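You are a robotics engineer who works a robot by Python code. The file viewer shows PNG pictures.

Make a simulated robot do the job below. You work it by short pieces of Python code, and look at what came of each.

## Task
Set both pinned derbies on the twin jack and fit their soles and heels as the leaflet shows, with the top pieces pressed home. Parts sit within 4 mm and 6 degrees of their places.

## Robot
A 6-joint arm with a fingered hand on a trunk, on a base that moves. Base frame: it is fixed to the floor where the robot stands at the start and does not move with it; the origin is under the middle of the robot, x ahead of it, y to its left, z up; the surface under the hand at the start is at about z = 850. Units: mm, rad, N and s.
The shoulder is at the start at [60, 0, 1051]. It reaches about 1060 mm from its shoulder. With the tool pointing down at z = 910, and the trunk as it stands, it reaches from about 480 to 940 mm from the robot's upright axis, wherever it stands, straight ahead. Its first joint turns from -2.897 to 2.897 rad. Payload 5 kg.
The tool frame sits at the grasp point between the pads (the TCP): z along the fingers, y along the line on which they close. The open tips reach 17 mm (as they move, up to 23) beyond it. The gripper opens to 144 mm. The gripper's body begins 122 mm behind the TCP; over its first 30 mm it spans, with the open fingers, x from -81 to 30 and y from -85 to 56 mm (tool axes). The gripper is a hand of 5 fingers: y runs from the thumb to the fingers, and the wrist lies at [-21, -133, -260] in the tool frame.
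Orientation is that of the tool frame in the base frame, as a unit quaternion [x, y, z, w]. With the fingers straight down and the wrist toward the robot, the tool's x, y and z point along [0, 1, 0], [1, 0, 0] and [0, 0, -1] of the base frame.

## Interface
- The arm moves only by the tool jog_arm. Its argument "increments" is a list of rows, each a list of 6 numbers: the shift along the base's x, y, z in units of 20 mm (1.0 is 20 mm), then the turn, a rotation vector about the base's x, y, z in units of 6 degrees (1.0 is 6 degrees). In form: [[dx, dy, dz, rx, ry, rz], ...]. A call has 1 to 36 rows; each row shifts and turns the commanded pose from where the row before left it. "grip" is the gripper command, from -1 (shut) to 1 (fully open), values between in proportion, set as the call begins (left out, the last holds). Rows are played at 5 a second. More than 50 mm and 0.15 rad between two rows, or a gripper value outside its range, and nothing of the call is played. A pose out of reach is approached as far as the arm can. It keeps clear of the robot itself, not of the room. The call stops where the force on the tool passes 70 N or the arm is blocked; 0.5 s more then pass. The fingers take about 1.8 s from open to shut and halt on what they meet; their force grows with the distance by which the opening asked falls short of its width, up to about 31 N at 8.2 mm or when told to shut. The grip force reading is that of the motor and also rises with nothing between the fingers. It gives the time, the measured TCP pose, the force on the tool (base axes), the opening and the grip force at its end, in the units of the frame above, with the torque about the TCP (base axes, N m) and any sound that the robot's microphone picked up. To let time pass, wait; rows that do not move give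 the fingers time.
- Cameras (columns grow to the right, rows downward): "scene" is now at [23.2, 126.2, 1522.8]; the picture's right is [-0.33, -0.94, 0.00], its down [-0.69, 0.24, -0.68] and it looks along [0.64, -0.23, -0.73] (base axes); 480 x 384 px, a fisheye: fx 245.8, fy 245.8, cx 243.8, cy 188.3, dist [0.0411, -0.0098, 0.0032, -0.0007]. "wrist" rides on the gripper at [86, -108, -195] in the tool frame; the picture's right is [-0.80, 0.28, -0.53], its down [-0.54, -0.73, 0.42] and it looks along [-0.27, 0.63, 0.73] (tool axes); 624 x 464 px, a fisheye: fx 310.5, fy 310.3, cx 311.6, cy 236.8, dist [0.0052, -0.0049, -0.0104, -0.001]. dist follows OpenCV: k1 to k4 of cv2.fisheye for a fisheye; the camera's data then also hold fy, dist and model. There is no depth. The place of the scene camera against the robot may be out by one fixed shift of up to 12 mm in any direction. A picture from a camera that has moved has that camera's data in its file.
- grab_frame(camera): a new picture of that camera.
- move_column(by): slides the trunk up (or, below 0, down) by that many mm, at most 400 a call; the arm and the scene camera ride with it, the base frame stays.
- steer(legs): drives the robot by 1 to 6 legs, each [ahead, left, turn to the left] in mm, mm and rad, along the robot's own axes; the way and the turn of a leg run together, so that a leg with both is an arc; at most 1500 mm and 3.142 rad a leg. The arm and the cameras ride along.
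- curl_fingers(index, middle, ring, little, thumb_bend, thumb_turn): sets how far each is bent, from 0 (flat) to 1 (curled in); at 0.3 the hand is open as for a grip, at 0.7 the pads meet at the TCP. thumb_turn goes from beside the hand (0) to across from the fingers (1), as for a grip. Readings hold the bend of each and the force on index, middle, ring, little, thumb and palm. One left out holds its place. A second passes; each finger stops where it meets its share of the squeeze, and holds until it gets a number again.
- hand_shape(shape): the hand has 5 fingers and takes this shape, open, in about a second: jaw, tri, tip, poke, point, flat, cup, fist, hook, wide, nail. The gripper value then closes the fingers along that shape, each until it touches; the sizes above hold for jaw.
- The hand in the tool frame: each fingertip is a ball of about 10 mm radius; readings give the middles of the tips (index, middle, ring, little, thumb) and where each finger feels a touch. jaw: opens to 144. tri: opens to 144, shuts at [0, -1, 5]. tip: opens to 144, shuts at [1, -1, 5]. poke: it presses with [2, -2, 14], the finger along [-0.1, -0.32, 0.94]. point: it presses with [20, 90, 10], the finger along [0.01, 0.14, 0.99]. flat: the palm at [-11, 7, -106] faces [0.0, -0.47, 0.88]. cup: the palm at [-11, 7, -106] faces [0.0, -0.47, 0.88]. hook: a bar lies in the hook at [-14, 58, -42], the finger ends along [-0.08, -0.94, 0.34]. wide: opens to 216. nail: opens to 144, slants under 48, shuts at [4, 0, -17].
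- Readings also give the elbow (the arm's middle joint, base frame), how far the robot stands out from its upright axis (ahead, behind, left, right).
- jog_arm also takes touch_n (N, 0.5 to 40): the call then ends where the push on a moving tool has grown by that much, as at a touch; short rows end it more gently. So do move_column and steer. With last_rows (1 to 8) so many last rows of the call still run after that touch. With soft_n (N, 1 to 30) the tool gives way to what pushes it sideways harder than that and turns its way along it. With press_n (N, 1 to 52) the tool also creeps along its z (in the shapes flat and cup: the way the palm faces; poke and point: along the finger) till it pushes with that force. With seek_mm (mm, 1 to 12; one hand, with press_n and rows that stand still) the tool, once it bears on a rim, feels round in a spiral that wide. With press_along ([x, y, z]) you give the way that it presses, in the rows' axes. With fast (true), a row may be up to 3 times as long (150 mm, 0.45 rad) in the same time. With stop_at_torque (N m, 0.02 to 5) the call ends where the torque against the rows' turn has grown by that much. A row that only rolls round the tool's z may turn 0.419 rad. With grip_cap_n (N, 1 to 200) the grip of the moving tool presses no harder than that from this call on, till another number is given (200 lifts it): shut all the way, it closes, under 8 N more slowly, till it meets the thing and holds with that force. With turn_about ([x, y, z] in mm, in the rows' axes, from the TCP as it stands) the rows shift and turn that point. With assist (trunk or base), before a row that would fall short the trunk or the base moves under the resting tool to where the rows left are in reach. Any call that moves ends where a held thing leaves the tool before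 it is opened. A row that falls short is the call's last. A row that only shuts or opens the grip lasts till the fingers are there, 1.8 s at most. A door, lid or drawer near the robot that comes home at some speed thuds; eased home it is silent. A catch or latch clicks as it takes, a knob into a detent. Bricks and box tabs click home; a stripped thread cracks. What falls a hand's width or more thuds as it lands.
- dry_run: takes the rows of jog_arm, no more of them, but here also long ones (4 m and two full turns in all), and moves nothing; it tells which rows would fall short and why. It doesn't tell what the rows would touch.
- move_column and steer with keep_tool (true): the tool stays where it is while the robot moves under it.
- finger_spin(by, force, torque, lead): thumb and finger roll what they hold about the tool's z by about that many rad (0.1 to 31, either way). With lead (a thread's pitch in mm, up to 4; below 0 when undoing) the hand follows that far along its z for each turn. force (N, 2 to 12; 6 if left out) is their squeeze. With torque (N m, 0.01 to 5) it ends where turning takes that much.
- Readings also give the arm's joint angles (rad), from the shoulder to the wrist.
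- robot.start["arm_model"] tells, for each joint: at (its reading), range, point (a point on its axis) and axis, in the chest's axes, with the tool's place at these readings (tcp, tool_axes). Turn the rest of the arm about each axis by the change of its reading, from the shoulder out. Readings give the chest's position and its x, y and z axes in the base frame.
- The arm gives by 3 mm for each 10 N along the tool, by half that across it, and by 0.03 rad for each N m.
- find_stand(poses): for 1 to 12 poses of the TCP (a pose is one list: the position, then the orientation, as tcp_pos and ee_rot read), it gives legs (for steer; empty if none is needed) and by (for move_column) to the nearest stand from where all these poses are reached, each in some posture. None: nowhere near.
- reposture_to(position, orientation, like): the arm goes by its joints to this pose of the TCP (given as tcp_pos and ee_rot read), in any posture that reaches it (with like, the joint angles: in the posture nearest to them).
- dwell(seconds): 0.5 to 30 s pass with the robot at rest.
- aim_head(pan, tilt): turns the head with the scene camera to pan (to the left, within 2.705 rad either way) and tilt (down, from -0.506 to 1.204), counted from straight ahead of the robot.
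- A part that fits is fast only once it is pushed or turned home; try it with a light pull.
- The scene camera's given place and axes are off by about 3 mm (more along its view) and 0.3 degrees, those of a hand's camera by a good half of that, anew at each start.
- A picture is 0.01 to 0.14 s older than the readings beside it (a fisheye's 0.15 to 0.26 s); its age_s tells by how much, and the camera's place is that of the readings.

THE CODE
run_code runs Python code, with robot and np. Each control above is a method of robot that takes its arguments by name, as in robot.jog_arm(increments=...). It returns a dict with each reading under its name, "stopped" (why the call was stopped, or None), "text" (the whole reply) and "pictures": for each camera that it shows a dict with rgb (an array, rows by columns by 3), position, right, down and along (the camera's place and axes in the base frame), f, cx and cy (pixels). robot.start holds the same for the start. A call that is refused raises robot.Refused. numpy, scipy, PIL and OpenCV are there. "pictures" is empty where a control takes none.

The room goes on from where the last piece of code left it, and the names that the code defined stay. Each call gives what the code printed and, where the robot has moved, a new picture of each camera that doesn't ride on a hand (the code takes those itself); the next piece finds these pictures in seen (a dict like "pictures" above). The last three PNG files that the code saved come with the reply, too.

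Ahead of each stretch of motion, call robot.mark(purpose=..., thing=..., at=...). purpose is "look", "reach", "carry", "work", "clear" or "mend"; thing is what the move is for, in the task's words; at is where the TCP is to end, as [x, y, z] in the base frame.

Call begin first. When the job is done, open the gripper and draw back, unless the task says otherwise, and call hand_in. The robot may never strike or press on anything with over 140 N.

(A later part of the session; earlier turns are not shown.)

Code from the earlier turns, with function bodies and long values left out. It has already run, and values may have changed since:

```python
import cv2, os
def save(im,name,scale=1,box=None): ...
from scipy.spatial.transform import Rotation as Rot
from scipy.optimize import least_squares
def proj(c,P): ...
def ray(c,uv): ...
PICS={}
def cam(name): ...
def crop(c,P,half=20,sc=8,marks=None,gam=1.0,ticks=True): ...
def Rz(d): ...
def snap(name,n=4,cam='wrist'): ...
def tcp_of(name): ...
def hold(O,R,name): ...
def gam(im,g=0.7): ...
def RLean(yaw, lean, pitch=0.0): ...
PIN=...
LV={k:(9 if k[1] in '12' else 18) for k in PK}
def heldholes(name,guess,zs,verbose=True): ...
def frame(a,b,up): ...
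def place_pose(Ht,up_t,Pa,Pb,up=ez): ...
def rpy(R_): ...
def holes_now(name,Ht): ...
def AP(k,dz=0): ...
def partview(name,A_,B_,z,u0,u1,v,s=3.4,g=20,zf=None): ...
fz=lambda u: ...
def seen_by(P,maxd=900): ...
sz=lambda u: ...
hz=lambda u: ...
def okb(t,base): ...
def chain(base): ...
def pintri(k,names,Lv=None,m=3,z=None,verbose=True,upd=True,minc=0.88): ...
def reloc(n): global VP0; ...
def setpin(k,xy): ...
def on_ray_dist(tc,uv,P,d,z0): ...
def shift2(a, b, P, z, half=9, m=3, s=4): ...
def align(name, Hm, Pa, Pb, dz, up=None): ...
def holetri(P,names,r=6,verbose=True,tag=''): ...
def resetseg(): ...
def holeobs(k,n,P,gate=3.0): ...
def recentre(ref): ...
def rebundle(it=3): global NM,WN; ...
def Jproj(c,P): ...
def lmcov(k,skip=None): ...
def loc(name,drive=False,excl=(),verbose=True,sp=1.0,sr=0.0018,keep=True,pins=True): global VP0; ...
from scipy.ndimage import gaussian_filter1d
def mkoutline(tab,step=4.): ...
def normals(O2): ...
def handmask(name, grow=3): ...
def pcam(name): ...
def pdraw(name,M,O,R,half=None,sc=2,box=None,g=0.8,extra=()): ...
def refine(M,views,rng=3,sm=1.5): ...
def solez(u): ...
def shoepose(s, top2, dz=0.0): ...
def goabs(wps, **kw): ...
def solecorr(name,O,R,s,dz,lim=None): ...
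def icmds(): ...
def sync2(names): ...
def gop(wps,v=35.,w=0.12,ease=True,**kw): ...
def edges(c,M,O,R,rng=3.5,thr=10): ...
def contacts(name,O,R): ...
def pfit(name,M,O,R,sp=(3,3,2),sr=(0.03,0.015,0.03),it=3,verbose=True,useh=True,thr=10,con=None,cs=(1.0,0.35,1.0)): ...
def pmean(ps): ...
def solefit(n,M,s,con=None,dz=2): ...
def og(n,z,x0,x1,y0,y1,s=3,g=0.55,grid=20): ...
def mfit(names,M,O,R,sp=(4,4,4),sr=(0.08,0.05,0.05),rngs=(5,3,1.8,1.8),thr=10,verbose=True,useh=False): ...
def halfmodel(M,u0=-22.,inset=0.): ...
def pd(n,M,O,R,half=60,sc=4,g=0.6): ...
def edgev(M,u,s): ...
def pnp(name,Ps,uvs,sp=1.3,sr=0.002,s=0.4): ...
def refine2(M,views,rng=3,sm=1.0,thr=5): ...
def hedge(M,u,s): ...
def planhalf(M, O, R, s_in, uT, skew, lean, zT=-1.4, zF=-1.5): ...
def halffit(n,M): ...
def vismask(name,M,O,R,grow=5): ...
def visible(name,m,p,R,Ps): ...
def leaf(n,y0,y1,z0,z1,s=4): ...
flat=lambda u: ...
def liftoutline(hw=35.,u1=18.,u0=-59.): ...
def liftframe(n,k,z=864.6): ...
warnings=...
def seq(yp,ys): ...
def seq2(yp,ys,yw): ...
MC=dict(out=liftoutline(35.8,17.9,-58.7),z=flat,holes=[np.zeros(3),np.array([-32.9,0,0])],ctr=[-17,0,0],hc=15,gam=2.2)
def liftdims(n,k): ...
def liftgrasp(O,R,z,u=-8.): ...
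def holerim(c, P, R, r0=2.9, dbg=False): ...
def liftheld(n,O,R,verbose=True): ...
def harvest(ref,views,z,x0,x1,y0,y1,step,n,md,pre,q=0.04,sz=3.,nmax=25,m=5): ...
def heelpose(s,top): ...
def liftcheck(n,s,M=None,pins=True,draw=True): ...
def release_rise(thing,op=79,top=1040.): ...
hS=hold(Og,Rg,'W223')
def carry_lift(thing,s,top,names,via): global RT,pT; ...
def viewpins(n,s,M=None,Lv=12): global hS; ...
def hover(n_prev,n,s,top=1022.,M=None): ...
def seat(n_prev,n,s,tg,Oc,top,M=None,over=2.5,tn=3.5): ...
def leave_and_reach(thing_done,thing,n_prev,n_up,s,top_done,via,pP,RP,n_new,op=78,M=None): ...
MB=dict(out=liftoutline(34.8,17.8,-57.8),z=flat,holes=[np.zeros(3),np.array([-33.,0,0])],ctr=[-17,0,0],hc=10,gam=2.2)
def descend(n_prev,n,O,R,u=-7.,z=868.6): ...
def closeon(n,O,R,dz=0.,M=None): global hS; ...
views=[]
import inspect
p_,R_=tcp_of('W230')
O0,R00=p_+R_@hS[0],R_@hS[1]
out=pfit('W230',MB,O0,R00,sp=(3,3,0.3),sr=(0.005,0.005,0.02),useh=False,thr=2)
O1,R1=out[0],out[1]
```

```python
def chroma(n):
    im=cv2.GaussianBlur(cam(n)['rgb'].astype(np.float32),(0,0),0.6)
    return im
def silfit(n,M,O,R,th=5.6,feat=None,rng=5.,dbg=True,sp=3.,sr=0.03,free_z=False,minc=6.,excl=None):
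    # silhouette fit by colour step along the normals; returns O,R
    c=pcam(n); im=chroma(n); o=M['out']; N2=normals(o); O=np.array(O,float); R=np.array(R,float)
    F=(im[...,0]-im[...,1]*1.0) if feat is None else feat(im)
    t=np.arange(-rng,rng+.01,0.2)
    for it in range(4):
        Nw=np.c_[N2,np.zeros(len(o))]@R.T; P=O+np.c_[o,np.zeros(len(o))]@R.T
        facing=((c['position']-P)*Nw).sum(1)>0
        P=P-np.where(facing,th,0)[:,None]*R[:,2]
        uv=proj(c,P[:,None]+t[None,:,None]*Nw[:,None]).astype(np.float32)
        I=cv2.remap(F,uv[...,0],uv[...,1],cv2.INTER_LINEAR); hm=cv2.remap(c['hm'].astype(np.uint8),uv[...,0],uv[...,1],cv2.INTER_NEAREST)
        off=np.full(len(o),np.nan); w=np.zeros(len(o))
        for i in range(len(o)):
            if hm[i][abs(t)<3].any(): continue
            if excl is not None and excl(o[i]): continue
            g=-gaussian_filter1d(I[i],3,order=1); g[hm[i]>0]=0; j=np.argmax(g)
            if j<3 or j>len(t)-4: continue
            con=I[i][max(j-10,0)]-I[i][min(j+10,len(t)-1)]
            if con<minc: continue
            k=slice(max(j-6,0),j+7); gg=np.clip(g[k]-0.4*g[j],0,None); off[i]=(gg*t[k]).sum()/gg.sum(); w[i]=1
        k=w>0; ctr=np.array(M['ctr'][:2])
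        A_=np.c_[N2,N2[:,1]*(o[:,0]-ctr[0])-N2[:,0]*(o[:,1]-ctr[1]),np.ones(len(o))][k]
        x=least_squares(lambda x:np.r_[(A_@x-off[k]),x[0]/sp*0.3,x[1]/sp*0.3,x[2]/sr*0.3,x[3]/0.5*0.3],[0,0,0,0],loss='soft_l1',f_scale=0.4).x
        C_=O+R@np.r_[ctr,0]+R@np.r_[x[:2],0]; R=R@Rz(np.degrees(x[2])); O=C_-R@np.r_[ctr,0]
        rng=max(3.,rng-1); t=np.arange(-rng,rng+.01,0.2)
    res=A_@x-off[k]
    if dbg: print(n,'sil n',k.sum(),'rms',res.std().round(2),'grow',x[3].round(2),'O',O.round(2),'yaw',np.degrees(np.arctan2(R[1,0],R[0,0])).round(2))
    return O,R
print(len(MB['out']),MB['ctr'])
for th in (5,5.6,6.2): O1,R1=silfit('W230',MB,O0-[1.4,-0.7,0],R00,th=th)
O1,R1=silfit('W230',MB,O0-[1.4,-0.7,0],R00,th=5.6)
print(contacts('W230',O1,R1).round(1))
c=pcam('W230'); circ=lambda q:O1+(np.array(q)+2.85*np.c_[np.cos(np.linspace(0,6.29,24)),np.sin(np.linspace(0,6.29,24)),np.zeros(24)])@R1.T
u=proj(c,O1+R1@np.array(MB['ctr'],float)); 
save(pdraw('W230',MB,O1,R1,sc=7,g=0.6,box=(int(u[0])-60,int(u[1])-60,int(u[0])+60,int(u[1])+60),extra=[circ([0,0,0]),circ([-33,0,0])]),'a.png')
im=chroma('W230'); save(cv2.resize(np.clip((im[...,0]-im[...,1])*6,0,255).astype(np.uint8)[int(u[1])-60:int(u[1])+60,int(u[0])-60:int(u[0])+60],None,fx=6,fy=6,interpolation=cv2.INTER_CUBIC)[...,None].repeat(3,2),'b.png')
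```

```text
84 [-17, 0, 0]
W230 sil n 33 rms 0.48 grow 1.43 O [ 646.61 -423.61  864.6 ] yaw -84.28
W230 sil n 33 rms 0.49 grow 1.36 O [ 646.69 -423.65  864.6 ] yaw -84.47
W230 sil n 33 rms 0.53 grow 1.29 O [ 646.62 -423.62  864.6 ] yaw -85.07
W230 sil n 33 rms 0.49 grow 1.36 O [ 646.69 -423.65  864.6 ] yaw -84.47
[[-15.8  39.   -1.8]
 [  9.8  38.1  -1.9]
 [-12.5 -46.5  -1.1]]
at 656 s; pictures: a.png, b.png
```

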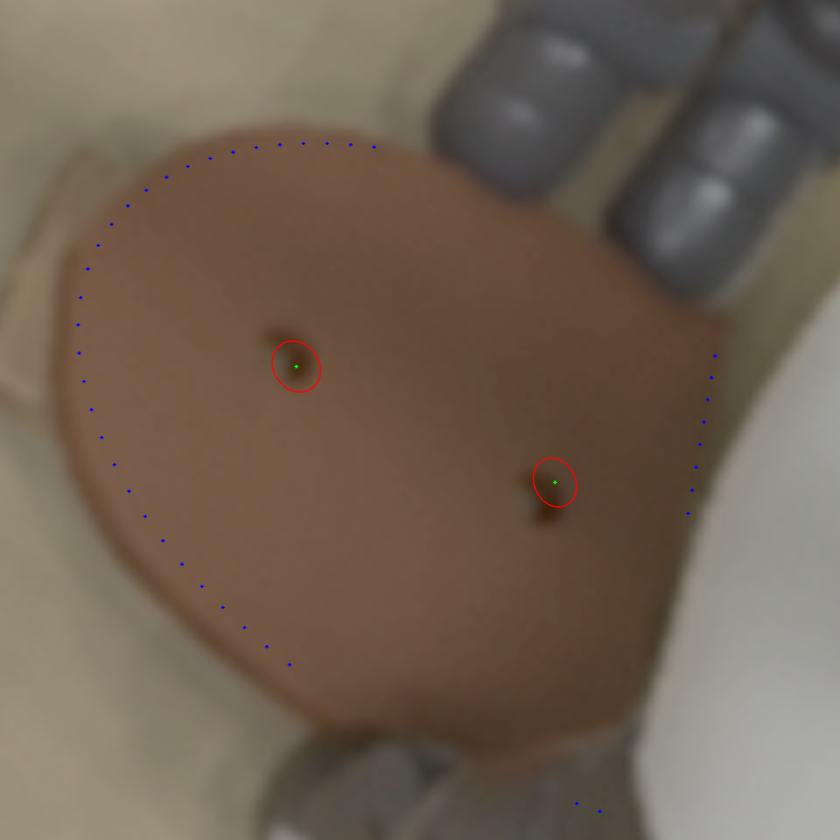

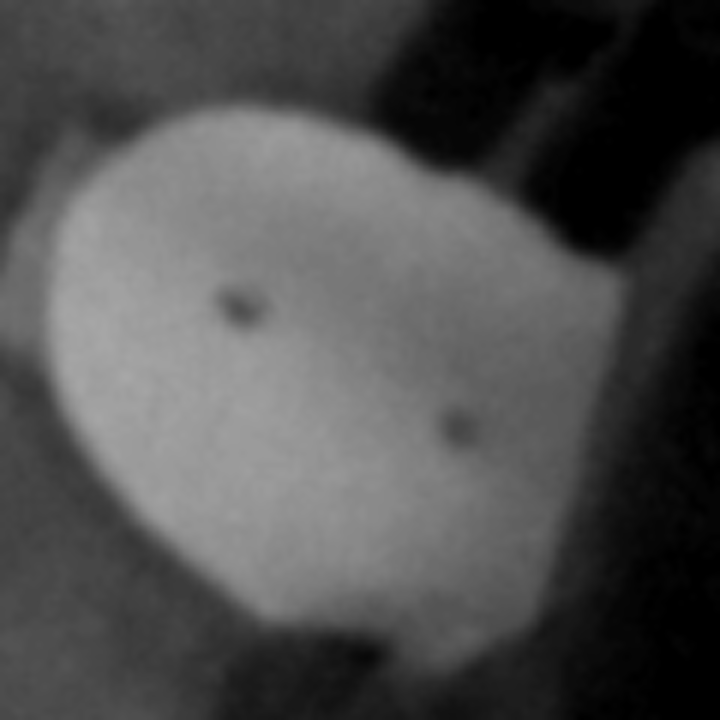

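```python
from scipy.optimize import minimize
def holetm(c,P,R,th=5.6,r0=2.85,sig=1.25,H=10,srch=3.,full=False):
    P=np.array(P,float); u=proj(c,P); x0,y0=int(round(u[0]))-H,int(round(u[1]))-H; ss=4
    I=(c['rgb'][y0:y0+2*H+1,x0:x0+2*H+1].astype(float)/255)**2.2
    g=(np.arange((2*H+1)*ss)+.5)/ss-.5; X,Y=np.meshgrid(g+x0,g+y0); d=ray(c,np.stack([X,Y],-1).reshape(-1,2)).reshape(*X.shape,3)
    dl=d@R; cl=(c['position']-P)@R
    qa=cl[:2]+dl[...,:2]*((0-cl[2])/dl[...,2])[...,None]; qb=cl[:2]+dl[...,:2]*((-th-cl[2])/dl[...,2])[...,None]
    yy,xx=np.mgrid[-H:H+1,-H:H+1]; Wt=(np.hypot(xx,yy)<=H).ravel()
    def dn(m,sg): return cv2.resize(cv2.GaussianBlur(m.astype(np.float32),(0,0),sg*ss),(2*H+1,2*H+1),interpolation=cv2.INTER_AREA).ravel()
    def res(x,r=r0,sg=sig):
        a=np.clip((r-np.hypot(qa[...,0]-x[0],qa[...,1]-x[1]))/0.2+.5,0,1); b=np.clip((r-np.hypot(qb[...,0]-x[0],qb[...,1]-x[1]))/0.2+.5,0,1)
        A_=np.c_[np.ones(Wt.size),xx.ravel()/H,yy.ravel()/H,dn(a*(1-b),sg),dn(a*b,sg)][Wt]; Y_=I.reshape(-1,3)[Wt]
        co=np.linalg.lstsq(A_,Y_,rcond=None)[0]; e=(A_@co-Y_)/np.sqrt(co[0].clip(1e-3))
        pen=np.clip(co[3],0,None).sum()+np.clip(-co[3]-co[0],0,None).sum()+np.clip(-co[4]-co[0],0,None).sum()
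        return np.sqrt((e**2).mean())+0.05*pen,co
    gs=np.arange(-srch,srch+.01,0.75); b=min((res((a,b_))[0],a,b_) for a in gs for b_ in gs)
    o=minimize(lambda x:res(x)[0],b[1:],method='Nelder-Mead',options=dict(xatol=0.02,fatol=1e-7,initial_simplex=np.array(b[1:])+np.array([[0,0],[.4,0],[0,.4]])))
    e,co=res(o.x)
    return P+R@np.r_[o.x,0],e,co
c=dict(cam('W230')); c.pop('mask',None)
for th in (4.5,5.6,6.5):
  for sg in (1.0,1.4):
    o=[holetm(c,O0-[1.4,-0.7,0]+R00@np.array(q),R00,th=th,sig=sg) for q in ([0,0,0],[-33,0,0])]
    print(th,sg,o[0][0].round(2),o[1][0].round(2),np.linalg.norm(o[0][0]-o[1][0]).round(2),round(o[0][1],4),round(o[1][1],4))
print(o[0][2].round(3))
```

```text
4.5 1.0 [ 643.81 -422.59  864.6 ] [ 643.9  -389.48  864.6 ] 33.11 0.0085 0.0101
4.5 1.4 [ 643.63 -422.46  864.6 ] [ 643.82 -389.42  864.6 ] 33.04 0.008 0.0097
5.6 1.0 [ 643.91 -422.62  864.6 ] [ 643.98 -389.58  864.6 ] 33.04 0.0082 0.0098
5.6 1.4 [ 643.77 -422.56  864.6 ] [ 643.87 -389.52  864.6 ] 33.04 0.0077 0.0094
6.5 1.0 [ 643.98 -422.67  864.6 ] [ 644.07 -389.61  864.6 ] 33.06 0.0081 0.0099
6.5 1.4 [ 643.85 -422.63  864.6 ] [ 643.98 -389.59  864.6 ] 33.04 0.0076 0.0094
[[ 0.029  0.011  0.004]
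 [-0.012 -0.005 -0.002]
 [ 0.005  0.002  0.001]
 [-0.027 -0.012 -0.005]
 [ 0.018  0.023  0.011]]
at 656 s; pictures: none, as the robot has not moved
```

```python
def rectify(n,O,R,z=0.,ur=(-70,30),vr=(-50,50),s=8,feat=False,g=0.6):
    c=cam(n); U,V=np.meshgrid(np.arange(ur[0],ur[1],1/s),np.arange(vr[1],vr[0],-1/s))
    P=O+np.stack([U,V,np.full_like(U,z)],-1)@R.T; uv=proj(c,P.reshape(-1,3)).reshape(*U.shape,2).astype(np.float32)
    im=c['rgb']
    if feat:
        f=chroma(n); f=np.clip((f[...,0]-f[...,1])*6,0,255).astype(np.uint8); im=f[...,None].repeat(3,2)
    o=cv2.remap(np.ascontiguousarray(im),uv[...,0],uv[...,1],cv2.INTER_CUBIC)
    if not feat: o=gam(o,g)
    o=np.ascontiguousarray(o)
    for a in range(int(np.ceil(ur[0]/10))*10,ur[1],10):
        X=int((a-ur[0])*s); cv2.line(o,(X,0),(X,8),(0,255,255),1); cv2.putText(o,str(a),(X-8,20),0,0.4,(0,255,255),1)
    for a in range(int(np.ceil(vr[0]/10))*10,vr[1],10):
        Y=int((vr[1]-a)*s); cv2.line(o,(0,Y),(8,Y),(0,255,255),1); cv2.putText(o,str(a),(10,Y+4),0,0.4,(0,255,255),1)
    return o,(lambda q:np.c_[(np.atleast_2d(q)[:,0]-ur[0])*s,(vr[1]-np.atleast_2d(q)[:,1])*s])
def rectdraw(n,M,O,R,z=0.,feat=False,g=0.6,s=8):
    o,f=rectify(n,O,R,z,feat=feat,g=g,s=s)
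    for p in f(M['out']): cv2.circle(o,(int(p[0]),int(p[1])),1,(0,0,255),-1)
    for q in ([0,0],[-33,0]): p=f(np.array(q))[0]; cv2.circle(o,(int(p[0]),int(p[1])),int(2.85*s),(255,0,0),1)
    return o
Oh=np.array([643.85,-422.6,864.6]); Rh=Rz(-90.15)
save(rectdraw('W230',MB,Oh,Rh),'a.png'); save(rectdraw('W230',MB,Oh,Rh,feat=True),'b.png')
print(contacts('W230',Oh,Rh).round(1), (cam('W230')['position']-Oh)@Rh, PICS['W230']['r']['tcp_pos'], tcp_of('W230')[0])
```

```text
[[-18.5  40.   -1.8]
 [  7.   41.7  -1.9]
 [ -6.8 -44.7  -1.1]] [ -92.35916421 -106.20244788  196.59520353] [644.4, -417.2, 868.9] [ 643.33540985 -416.09176496  868.01117804]
at 656 s; pictures: a.png, b.png
```

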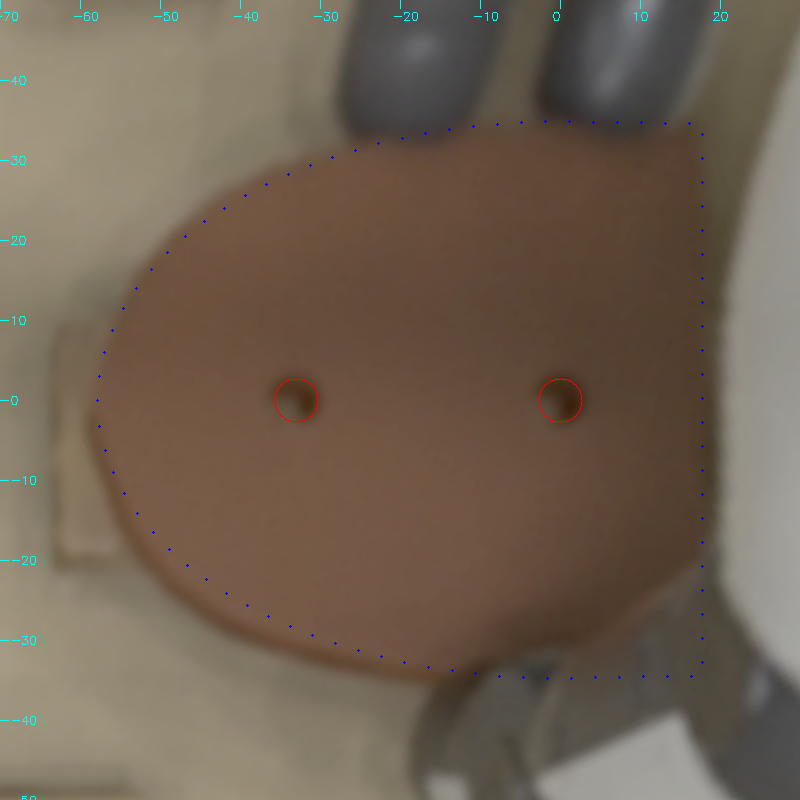

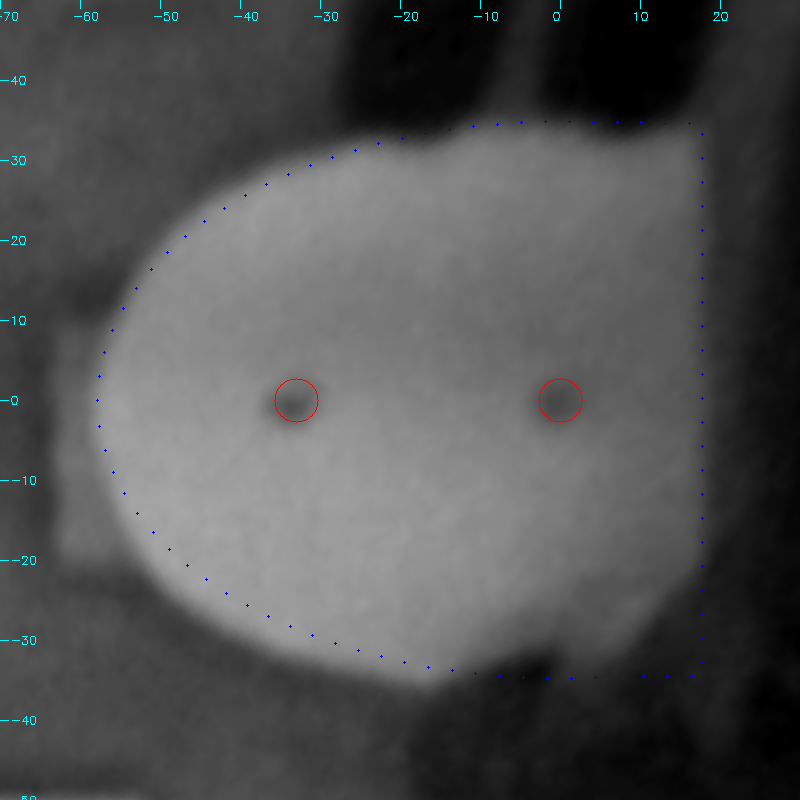

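```python
for n in ['W%d'%i for i in range(210,231)]:
    if n not in PICS: continue
    p_,R_=tcp_of(n); r=PICS[n]['r']
    print(n,p_.round(1),np.round(np.degrees(np.arctan2(R_[1,1],R_[0,1])),0),r.get('opening'),[k for k in r if 'force' in k and 'finger' in k] and r.get('finger forces'))
```

```text
W210 [ 483.3   19.9 1015.5] -89.0 106.8 [0.0, 0.0, 0.0, 0.0, 1.4, 0.0]
W211 [640.4 216.2 915.7] 0.0 86.0 [0.0, 0.0, 0.1, 0.0, 0.0, 0.0]
W212 [643.8 214.  873.5] -1.0 86.1 [0.4, 0.0, 0.0, 0.0, 0.0, 0.0]
W213 [643.4 216.4 872.6] -1.0 75.1 [2.5, 0.0, 0.0, 0.1, 0.0, 0.0]
W214 [641.7 218.7 869.5] -1.0 76.8 [0.7, 0.1, 0.0, 0.0, 0.0, 0.0]
W215 [642.3 218.7 868.1] -1.0 63.6 [4.0, 4.4, 0.1, 0.1, 8.5, 0.1]
W216 [ 348.9   61.9 1044.6] 92.0 63.8 [3.8, 4.5, 0.1, 0.0, 8.2, 0.1]
W217 [ 320.9   24.  1027.2] 92.0 64.2 [3.0, 5.6, 0.0, 0.0, 8.7, 0.0]
W218 [ 319.    23.8 1013.8] 92.0 64.1 [2.7, 5.4, 0.0, 0.0, 8.7, 0.0]
W219 [319.4  22.3 998. ] 91.0 64.7 [3.3, 5.6, 0.1, 0.0, 8.9, 0.0]
W220 [ 320.2   22.4 1039. ] 91.0 77.9 [0.0, 0.0, 0.1, 0.0, 0.1, 0.0]
W221 [ 641.1 -316.7  913. ] 1.0 78.0 [0.0, 0.0, 0.1, 0.1, 0.0, 0.1]
W222 [ 640.4 -316.6  868.8] -3.0 78.0 [0.1, 0.0, 0.0, 0.1, 0.1, 0.0]
W223 [ 640.7 -316.7  867.6] -3.0 65.0 [4.6, 4.5, 0.0, 0.1, 9.0, 0.2]
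W224 [ 388.  -122.7 1041.8] 89.0 64.9 [4.2, 4.4, 0.1, 0.0, 8.6, 0.0]
W225 [ 324.4  -97.5 1025.6] 89.0 64.9 [4.2, 4.4, 0.1, 0.0, 8.6, 0.0]
W226 [324.6 -97.3 998.2] 89.0 64.6 [4.7, 4.6, 0.0, 0.0, 8.5, 0.0]
W227 [ 323.9  -98.5 1036.2] 89.0 77.8 [0.0, 0.0, 0.0, 0.0, 0.0, 0.0]
W228 [ 639.7 -413.7  912. ] -1.0 77.9 [0.0, 0.0, 0.0, 0.1, 0.1, 0.1]
W229 [ 644.1 -415.8  869.8] -1.0 77.9 [0.0, 0.0, 0.0, 0.1, 0.0, 0.1]
W230 [ 643.3 -416.1  868. ] -1.0 63.0 [4.2, 4.3, 0.0, 0.1, 8.2, 0.0]
at 656 s; pictures: none, as the robot has not moved
```

```python
def liftheld2(n,O,R,th=5.6,verbose=True,srch=3.):
    c=dict(cam(n)); c.pop('mask',None)
    o=[holetm(c,O+R@np.array(q),R,th=th,sig=1.3,srch=srch) for q in ([0,0,0],[-33.,0,0])]
    Ps=[a[0] for a in o]; d=Ps[0]-Ps[1]; dd=np.linalg.norm(d); ex_=d/dd; Rn=np.c_[ex_,np.cross(R[:,2],ex_),R[:,2]]; On=(Ps[0]+Ps[1])/2+ex_*16.5
    if verbose: print(n,'O',On.round(2),'rpy',Rot.from_matrix(Rn).as_euler('xyz',degrees=True).round(2),'dist',round(dd,2),'err',[round(a[1],4) for a in o])
    return On,Rn,dd
ims=[]
for n in ['W215','W223','W230']:
    p_,R_=tcp_of(n); O=p_+[0,-7,0]; O[2]=864.6
    O,R,dd=liftheld(n,O,Rz(-90)); O,R,dd=liftheld2(n,O,R); print(contacts(n,O,R).round(1), hold(O,R,n)[0].round(2))
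    ims.append(rectdraw(n,MC if n!='W230' else MB,O,R,s=5,g=0.8 if n!='W230' else 0.6))
save(np.hstack(ims),'a.png')
print(MC['out'].min(0),MC['out'].max(0))
```

```text
W215 O [642.66 207.27 864.6 ] rpy [  0.     0.   -93.43] dist 32.87 [([0.14, 0.46], np.float64(2.87), np.float64(0.13)), ([0.15, 0.54], np.float64(2.88), np.float64(0.1))]
W215 O [642.24 207.46 864.6 ] rpy [  0.     0.   -93.35] dist 32.79 err [np.float64(0.0173), np.float64(0.0241)]
[[-24.6  39.9  -2.7]
 [  0.9  42.8  -0.1]
 [-10.3 -44.6  -0.4]] [-11.25   0.24   3.52]
W223 O [ 640.6  -322.76  864.6 ] rpy [  0.     0.   -92.16] dist 33.0 [([-0.14, 0.04], np.float64(2.83), np.float64(0.11)), ([0.0, 0.18], np.float64(2.9), np.float64(0.09))]
W223 O [ 640.35 -322.61  864.6 ] rpy [  0.     0.   -91.92] dist 33.0 err [np.float64(0.017), np.float64(0.0229)]
[[-18.3  43.3  -2.9]
 [  6.8  43.2  -1.6]
 [ -6.3 -43.7  -2.2]] [-5.89 -0.1   2.97]
W230 O [ 644.04 -422.45  864.6 ] rpy [  0.    0.  -89.9] dist 33.29 [([-0.68, -0.32], np.float64(3.01), np.float64(0.37)), ([-0.65, -0.61], np.float64(3.09), np.float64(0.17))]
W230 O [ 643.91 -422.56  864.6 ] rpy [  0.     0.   -90.05] dist 33.11 err [np.float64(0.009), np.float64(0.0096)]
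[[-18.4  40.   -1.8]
 [  7.1  41.6  -1.9]
 [ -6.8 -44.7  -1.1]] [-6.46  0.67  3.4 ]
[-58.97611014 -35.9747685 ] [18.04003824 35.62623965]
at 656 s; pictures: a.png
```

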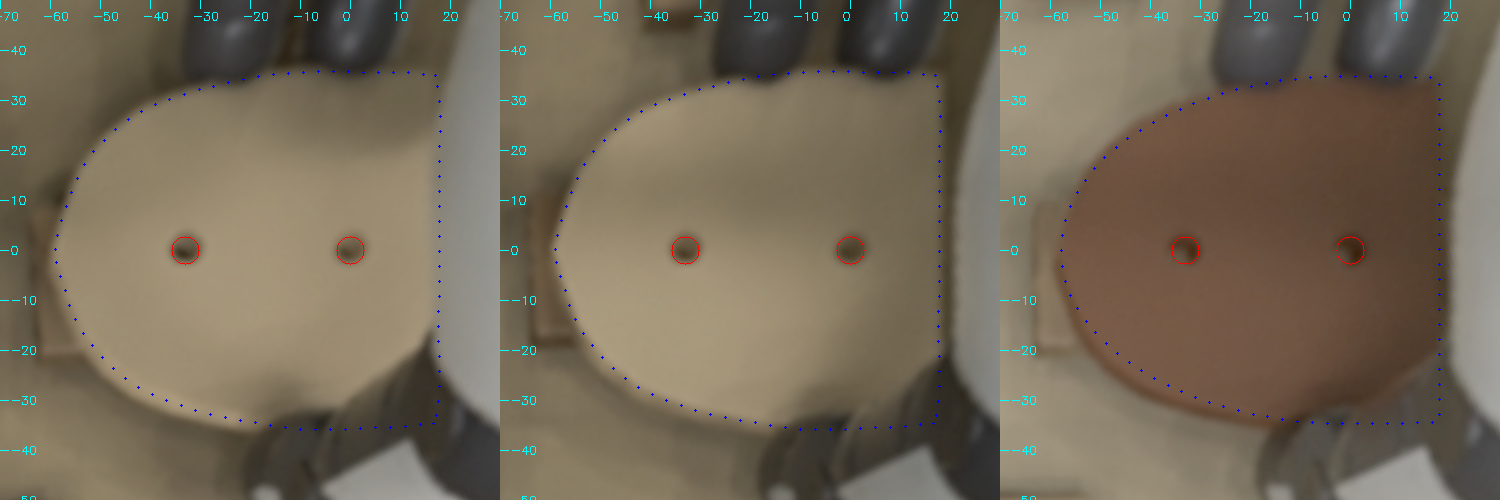

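```python
liftheld_old=liftheld; liftheld=liftheld2
hS=hold(np.array([643.6,-422.45,864.6]),Rz(-90.05),'W230'); print(hS[0])
r=carry_lift('right inner brown lift','R',1000.7,['W229','W230'],[((600,-400,950),10),((480,-215,1035),55),((386,-122,1043),None)])
out=viewpins('W231','R',MB,Lv=10)
```

```text
[-6.36109656  0.35945333  3.39713707]
every row is in reach
tcp_pos: [385.3, -121.1, 1041.1] | wrist_force: [-0.1, 0.6, -0.1] | torque: [-0.02, 0.04, 0.0] | opening: 62.9 | grasp_force: 8.7 | finger forces: [4.0, 4.0, 0.1, 0.0, 8.2, 0.0]
W231 18 pts, med 0.1 vp [0.1 0.3 0.3] sd [0.2 0.2 0.3] tcp [ 386.4 -121.1 1042.1] rpy [-0.2  -0.58 88.54] pL3[0.4, -0.4] pL4[-0.0, -0.2]
W231 O [ 392.47 -120.74 1038.74] rpy [-0.03 -0.37  0.42] dist 33.16 err [np.float64(0.0123), np.float64(0.0178)]
in hand moved [-0.29  0.16 -0.  ]
R3 [ 330.8  -97.7 1010. ] (array([ 330.9,  -98. , 1010. ]), np.float64(0.99))
R4 [ 298.   -97.5 1009.8] (array([ 298. ,  -98.1, 1009.8]), np.float64(0.99))
at 661 s; pictures: scene, a.png, b.png
```

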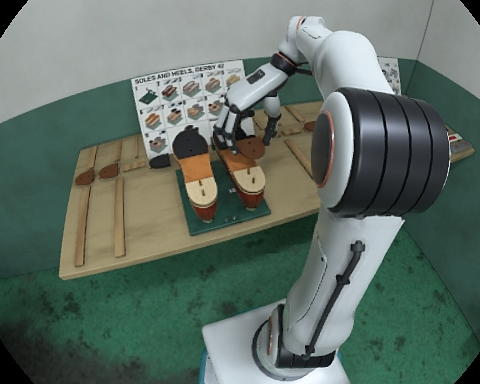

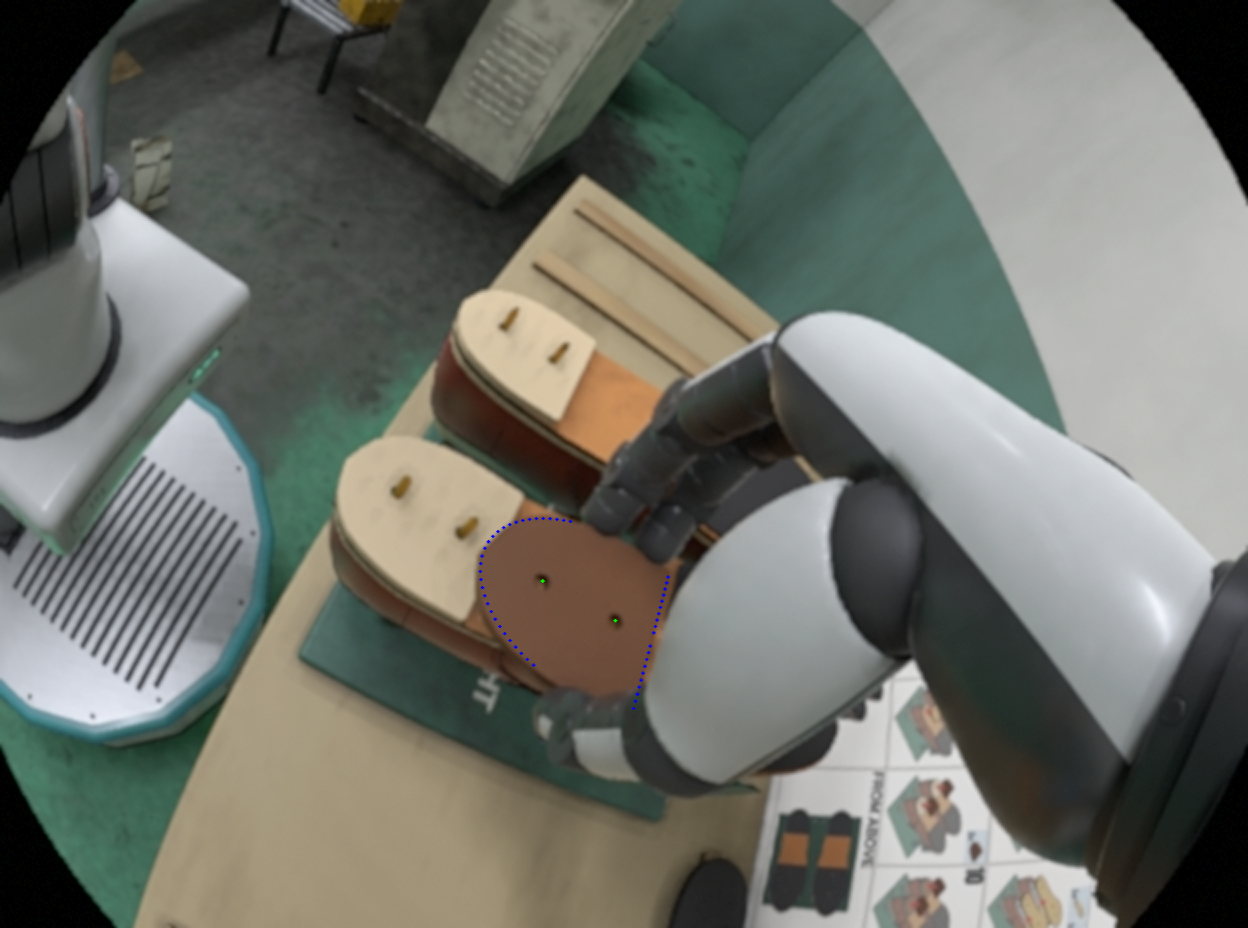

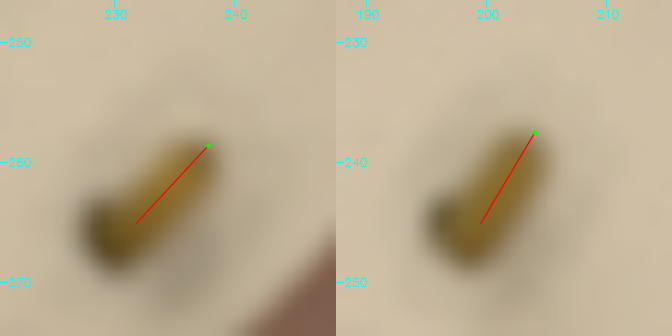

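```python
PIN['R3'][:2]=[330.85,-97.9]; PIN['R4'][:2]=[298.0,-97.9]
tg,Oc,Rc=hover('W231','W232','R',1022.5,MB)
```

```text
tcp_pos: [325.9, -99.9, 1025.8] | wrist_force: [0.8, 0.4, -0.2] | torque: [0.01, 0.01, -0.02] | opening: 62.9 | grasp_force: 8.6
W232 12 pts, med 0.1 vp [0.1 1.3 3.3] sd [0.3 0.3 0.4] tcp [ 325.8  -98.9 1028.4] rpy [-3.000e-02 -6.500e-01  8.847e+01] pL4[0.2, -0.3]
W232 O [ 331.94  -98.62 1025.  ] rpy [ 0.04 -0.19  0.49] dist 33.19 err [np.float64(0.0134), np.float64(0.0146)]
in hand moved [ 0.03 -0.11  0.  ] | shift [-1.02  0.86] turn -0.49 top 1025.0
at 663 s; pictures: scene, a.png, b.png
```

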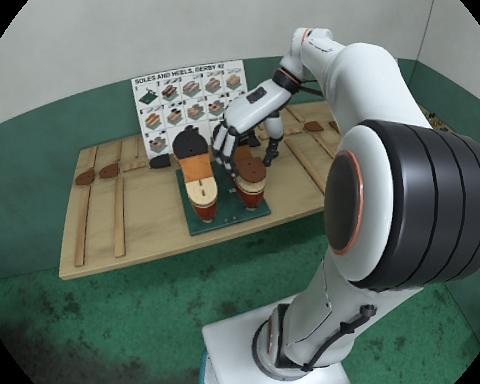

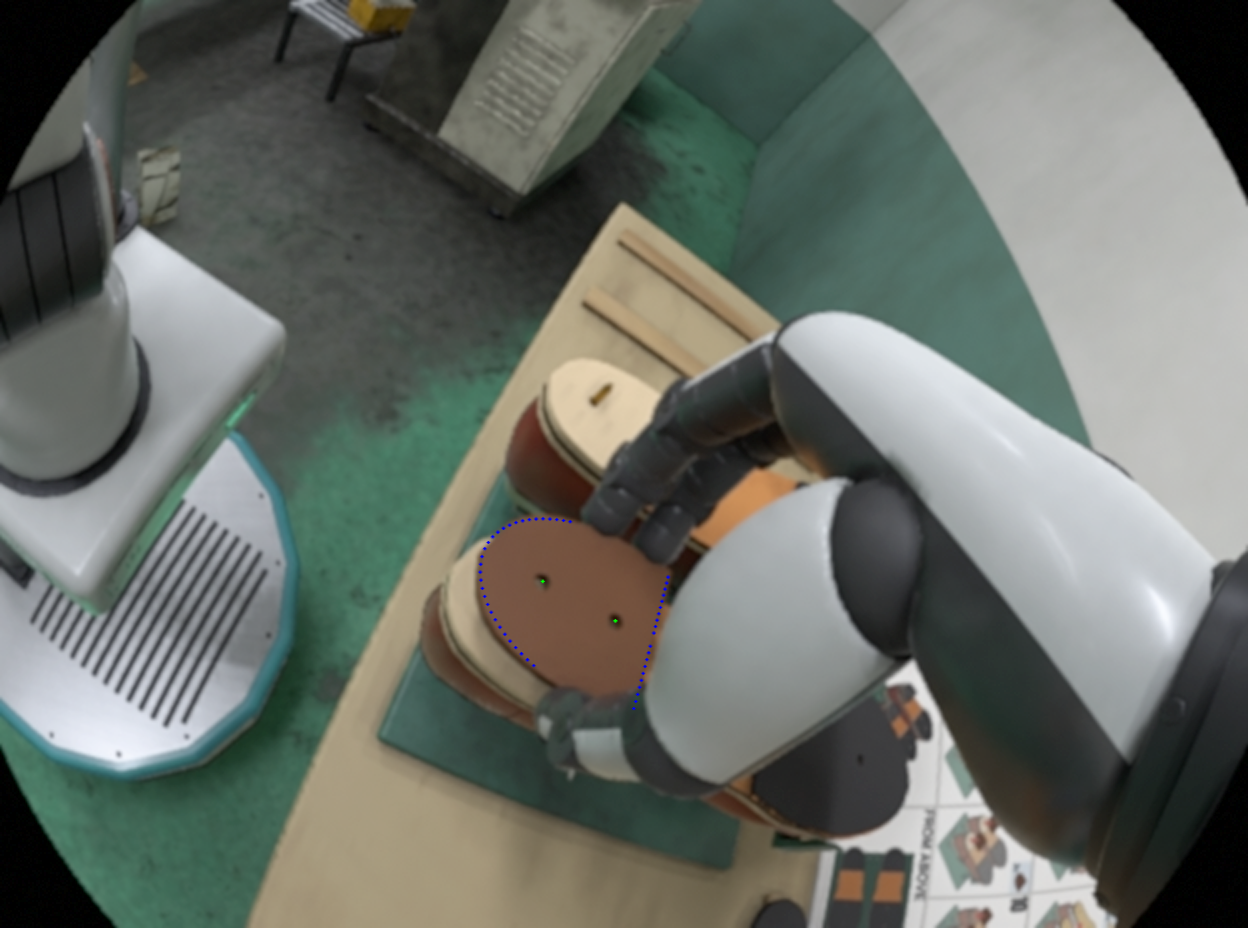

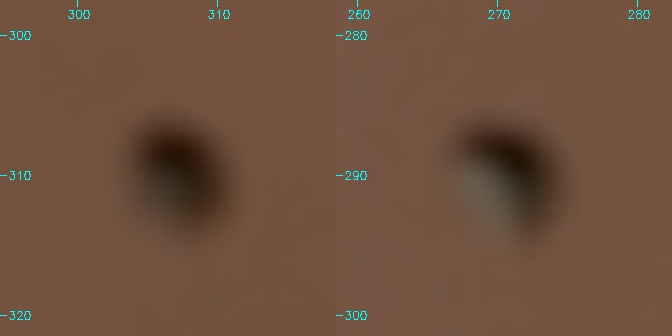

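```python
snap('W233'); tg,Oc,Rc=liftcheck('W233','R',MB,draw=False)
```

```text
W233 12 pts, med 0.1 vp [0.2 1.3 3.5] sd [0.3 0.3 0.4] tcp [ 325.8  -98.9 1028.6] rpy [-0.   -0.63 88.46] pL4[0.1, -0.2]
W233 O [ 331.95  -98.54 1025.2 ] rpy [ 0.02 -0.17  0.54] dist 33.17 err [np.float64(0.0129), np.float64(0.0144)]
in hand moved [ 0.03 -0.07  0.  ] | shift [-1.03  0.8 ] turn -0.54 top 1025.2
at 663 s; pictures: none, as the robot has not moved
```

```python
O,R=seat('W233','W234','R',tg,Oc,1000.5,MB)
```

```text
stopped: stopped in row 12: the force on the tool changed by as much as was asked; the commanded pose now lies on the row's line, as far along as the tool got | tcp_pos: [324.4, -97.4, 1005.7] | wrist_force: [-0.9, 1.4, 1.4] | torque: [0.02, 0.01, -0.04] | opening: 62.6 | grasp_force: 9.2 | finger forces: [4.2, 3.7, 0.0, 0.0, 7.0, 0.1] | touch: [[12.0, 32.0, 5.7], [-12.3, 34.4, 5.2], None, None, [-1.2, -34.3, 4.8]]
W234 9 pts, med 0.1 vp [ 0.3  0.3 -1. ] sd [0.3 0.3 0.4] tcp [ 325.2  -97.8 1004.2] rpy [ 0.25 -0.67 87.63] pL4[0.1, -0.0]
lift at [ 331.2  -97.5 1000.8] seat 1000.5
at 666 s; pictures: scene, b.png
```

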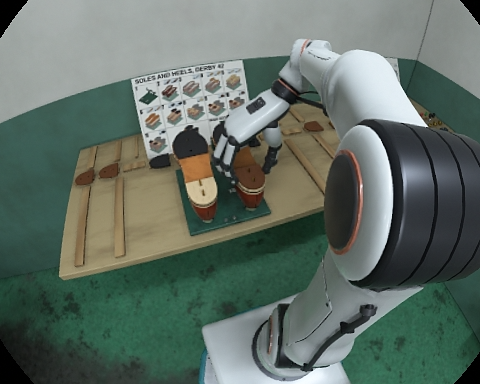

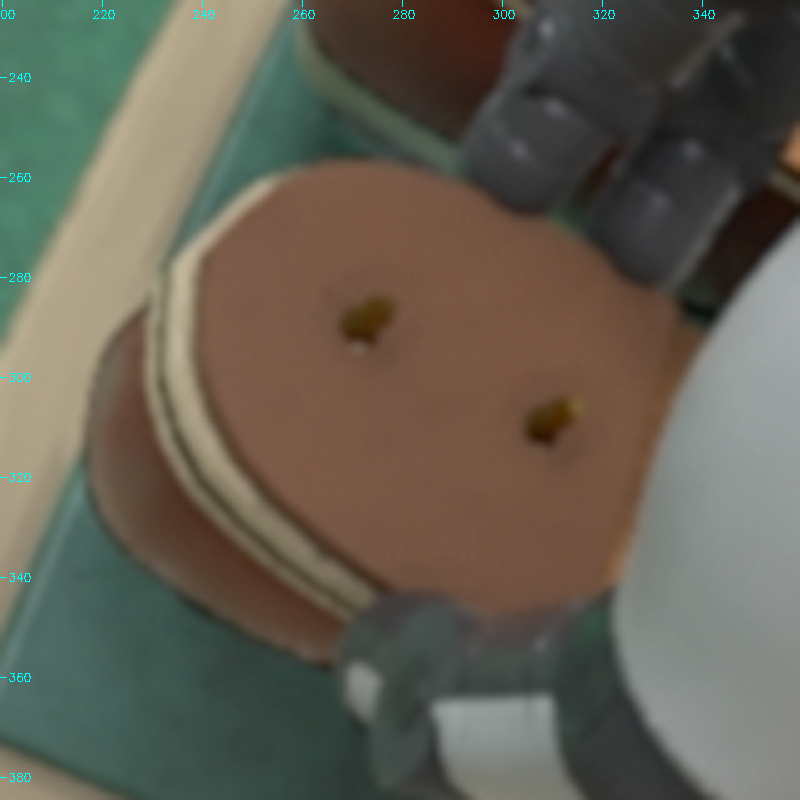

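```python
LV['R3']=LV['R4']=8
leave_and_reach('right inner brown lift','left inner brown lift','W234','W235','R',1001,[((470,110,1045),55),((600,280,970),15)],(640,314,912),RLean(-1,0,0.6),'W236',op=77,M=MB)
O,R,dd=liftheld('W236',np.array([643.1,307.3,864.6]),Rz(-90)); print(contacts('W236',O,R).round(1))
save(pdraw('W236',MB,O,R,g=0.7),'a.png')
```

```text
tcp_pos: [324.4, -97.7, 1005.4] | wrist_force: [-0.2, -0.1, -0.1] | torque: [0.03, -0.02, -0.04] | opening: 77.3 | grasp_force: 0.0 | finger forces: [0.1, 0.0, 0.0, 0.1, 0.0, 0.0]
every row is in reach
tcp_pos: [323.7, -98.9, 1041.0] | wrist_force: [-1.0, -0.3, 0.9] | torque: [-0.04, 0.01, -0.01] | opening: 77.3 | grasp_force: 0.1
W235 13 pts, med 0.11 vp [ 1.   1.9 -1.3] sd [0.3 0.3 0.4] tcp [ 325.5  -97.8 1039. ] rpy [ 0.13 -0.56 87.59] pL4[-0.2, 0.3]
R3 [ 330.8  -97.9 1010. ] (array([ 330.2,  -98. , 1010. ]), np.float64(0.96))
R4 [ 298.   -97.9 1009.8] (array([ 298. ,  -97.2, 1009.8]), np.float64(0.99))
tcp_pos: [639.5, 314.6, 910.3] | wrist_force: [-1.0, 0.5, 0.5] | torque: [-0.01, 0.01, 0.0] | opening: 77.4 | grasp_force: 0.0 | fingertips: [[11.4, 49.4, 5.9], [-12.6, 49.2, 4.7], [-35.2, -10.1, -77.5], [-52.1, -12.3, -88.4], [0.4, -50.2, 3.4]]
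W236 7 pts, med 0.12 vp [-0.5  0.4 -0.4] sd [0.2 0.1 0.3] tcp [638.4 314.4 910.1] rpy [-0.18 -0.55 -1.13] 
W236 O [642.72 307.49 864.6 ] rpy [  0.     0.   -90.58] dist 32.62 err [np.float64(0.0099), np.float64(0.009)]
[[-17.7  45.2  40. ]
 [  6.3  44.8  41.3]
 [ -7.7 -54.5  41.6]]
at 673 s; pictures: scene, b.png, a.png
```

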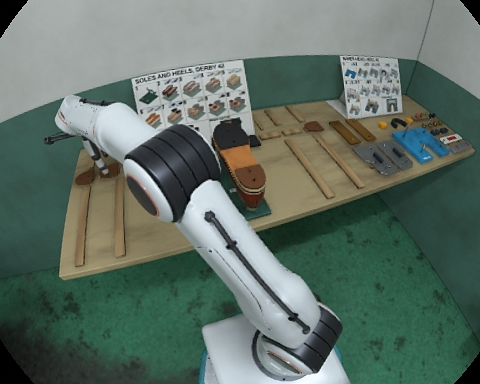

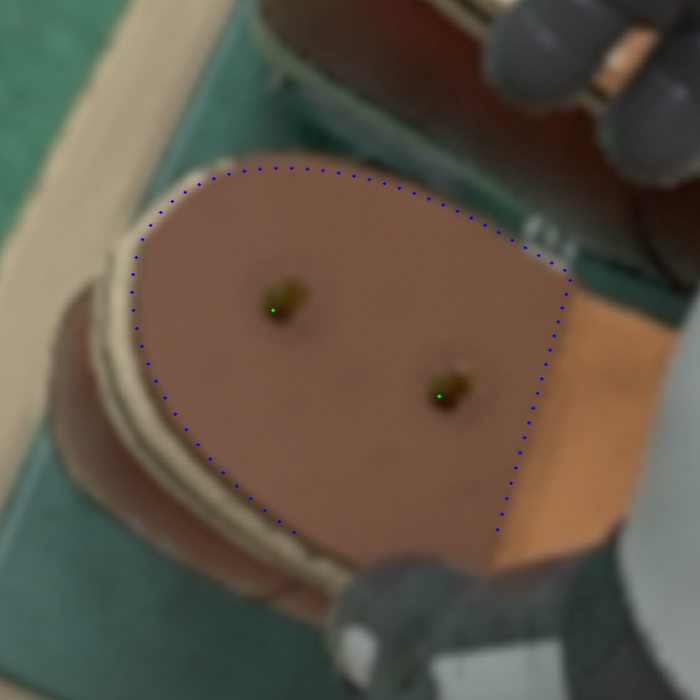

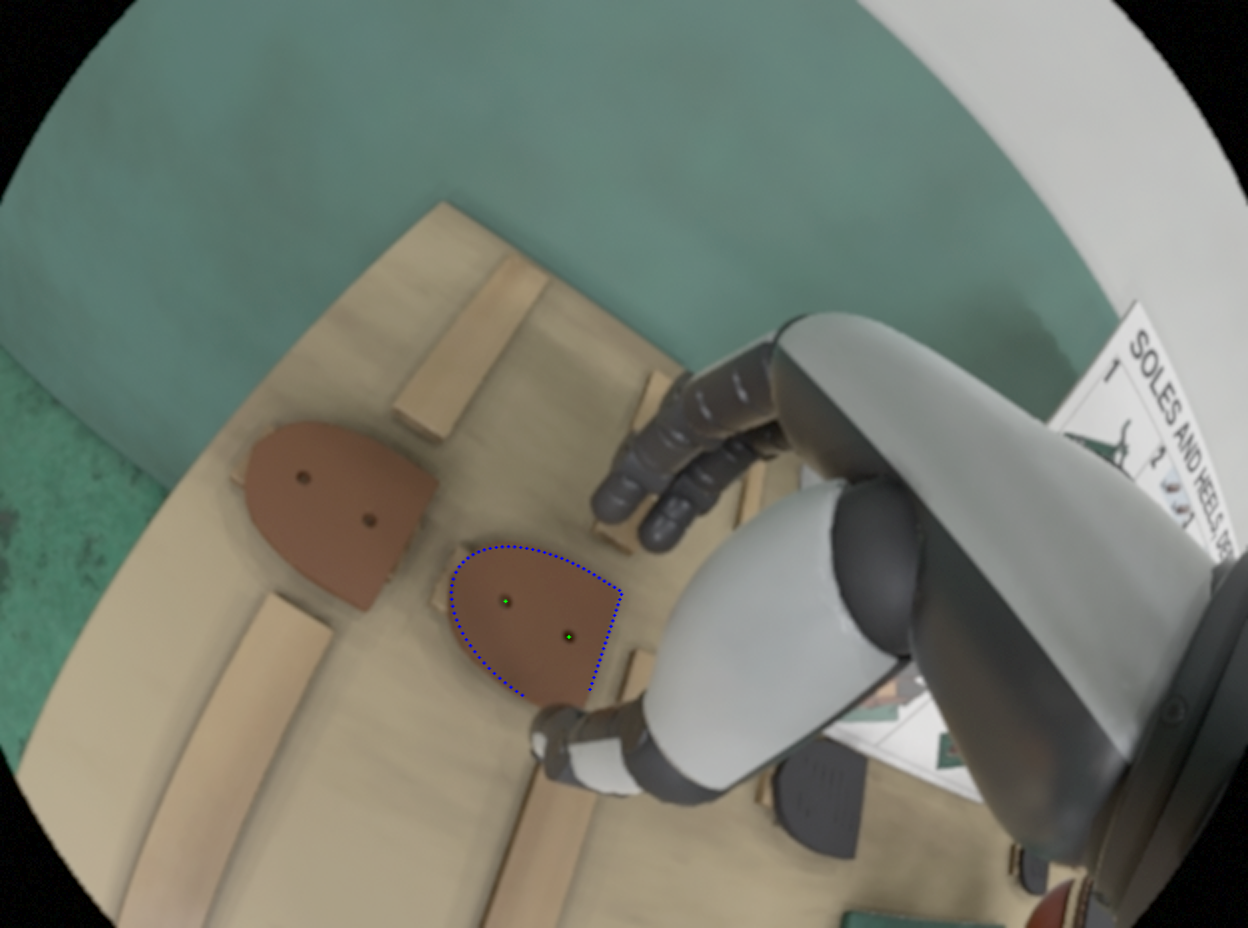

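```python
Ob,Rb=O,R
ims=[rectdraw('W235',MB,*heelpose('R',z),s=5,g=0.8) for z in (1001,1002.5,1004)]
save(np.hstack(ims),'a.png')
ims=[rectdraw('W227',MC,*heelpose('R',z),s=5,g=0.9) for z in (993.5,995,996.5)]
save(np.hstack(ims),'b.png')
```

```text
at 673 s; pictures: a.png, b.png
```

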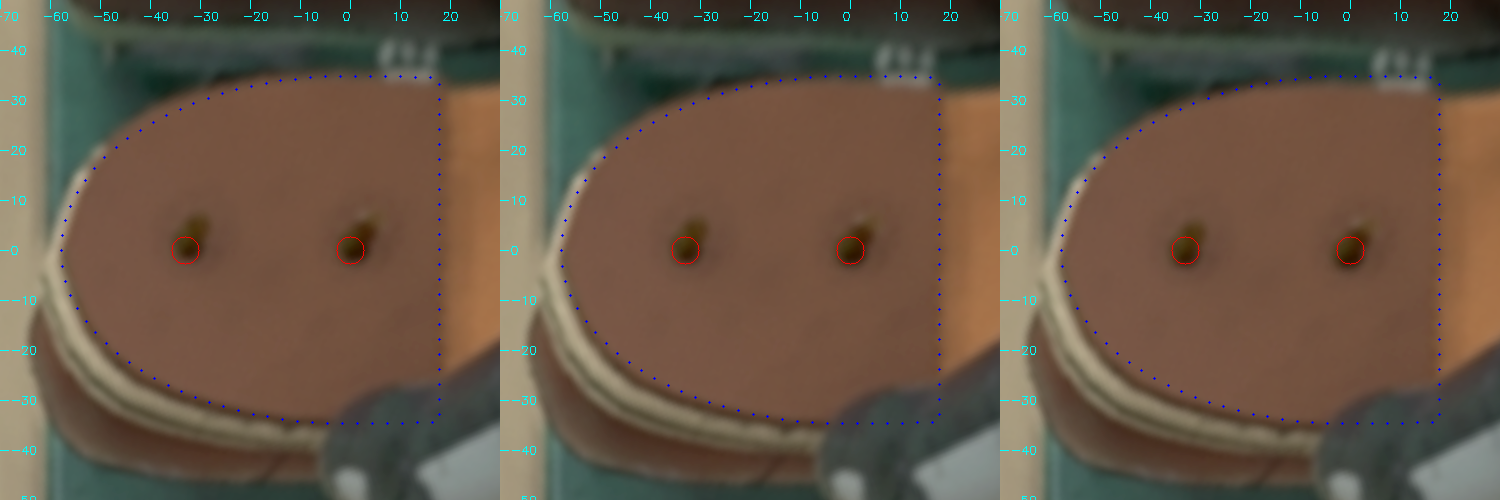

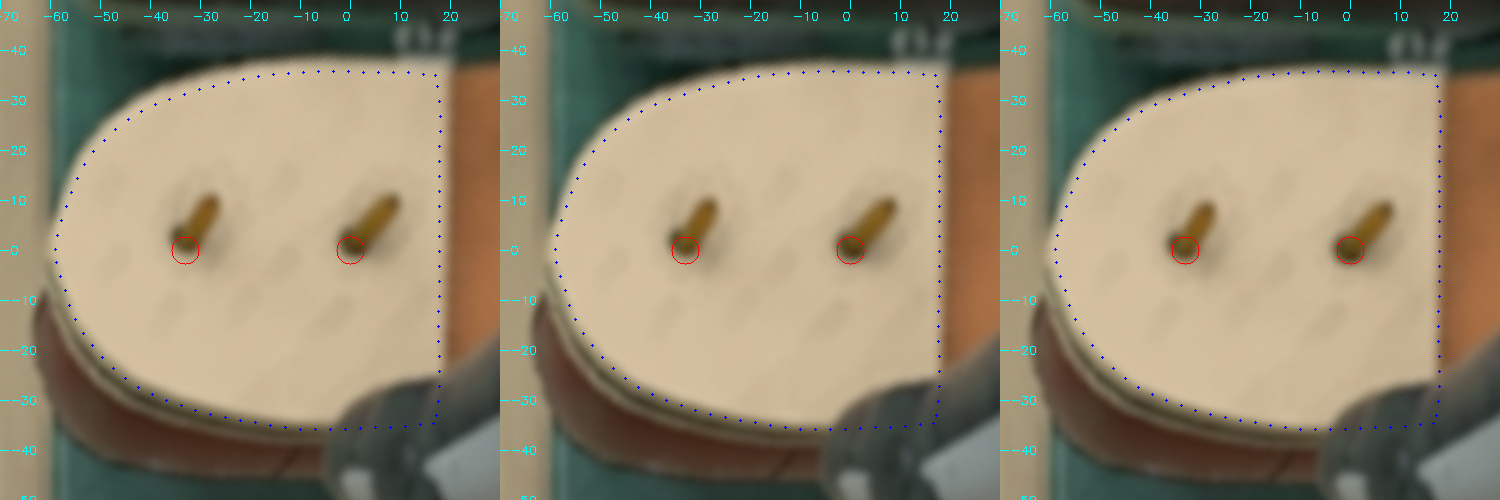

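```python
O,R,ct=descend('W236','W237',Ob+[-2,0,0],Rb,u=-8,z=868.6)
save(pdraw('W237',MB,O,R,g=0.7),'a.png')
```

```text
tcp_pos: [642.2, 315.8, 878.3] | wrist_force: [0.6, -0.5, 1.2] | torque: [-0.01, -0.01, -0.02] | opening: 77.4 | grasp_force: 0.0
tcp_pos: [641.1, 314.8, 870.8] | wrist_force: [-0.7, -1.1, 0.8] | torque: [-0.02, 0.02, -0.02] | opening: 77.4 | grasp_force: 0.2
W237 8 pts, med 0.17 vp [0.8 0.1 0.1] sd [0.2 0.1 0.3] tcp [642.3 314.6 870.5] rpy [ 0.18 -0.6  -1.51] Lb4[0.6, -0.5]
W237 O [642.78 307.48 864.6 ] rpy [  0.    0.  -89.7] dist 32.96 err [np.float64(0.0099), np.float64(0.0105)]
[[-16.9  49.3   0.6]
 [  7.1  48.4   1.7]
 [ -9.1 -50.6   2. ]]
at 675 s; pictures: scene, a.png
```

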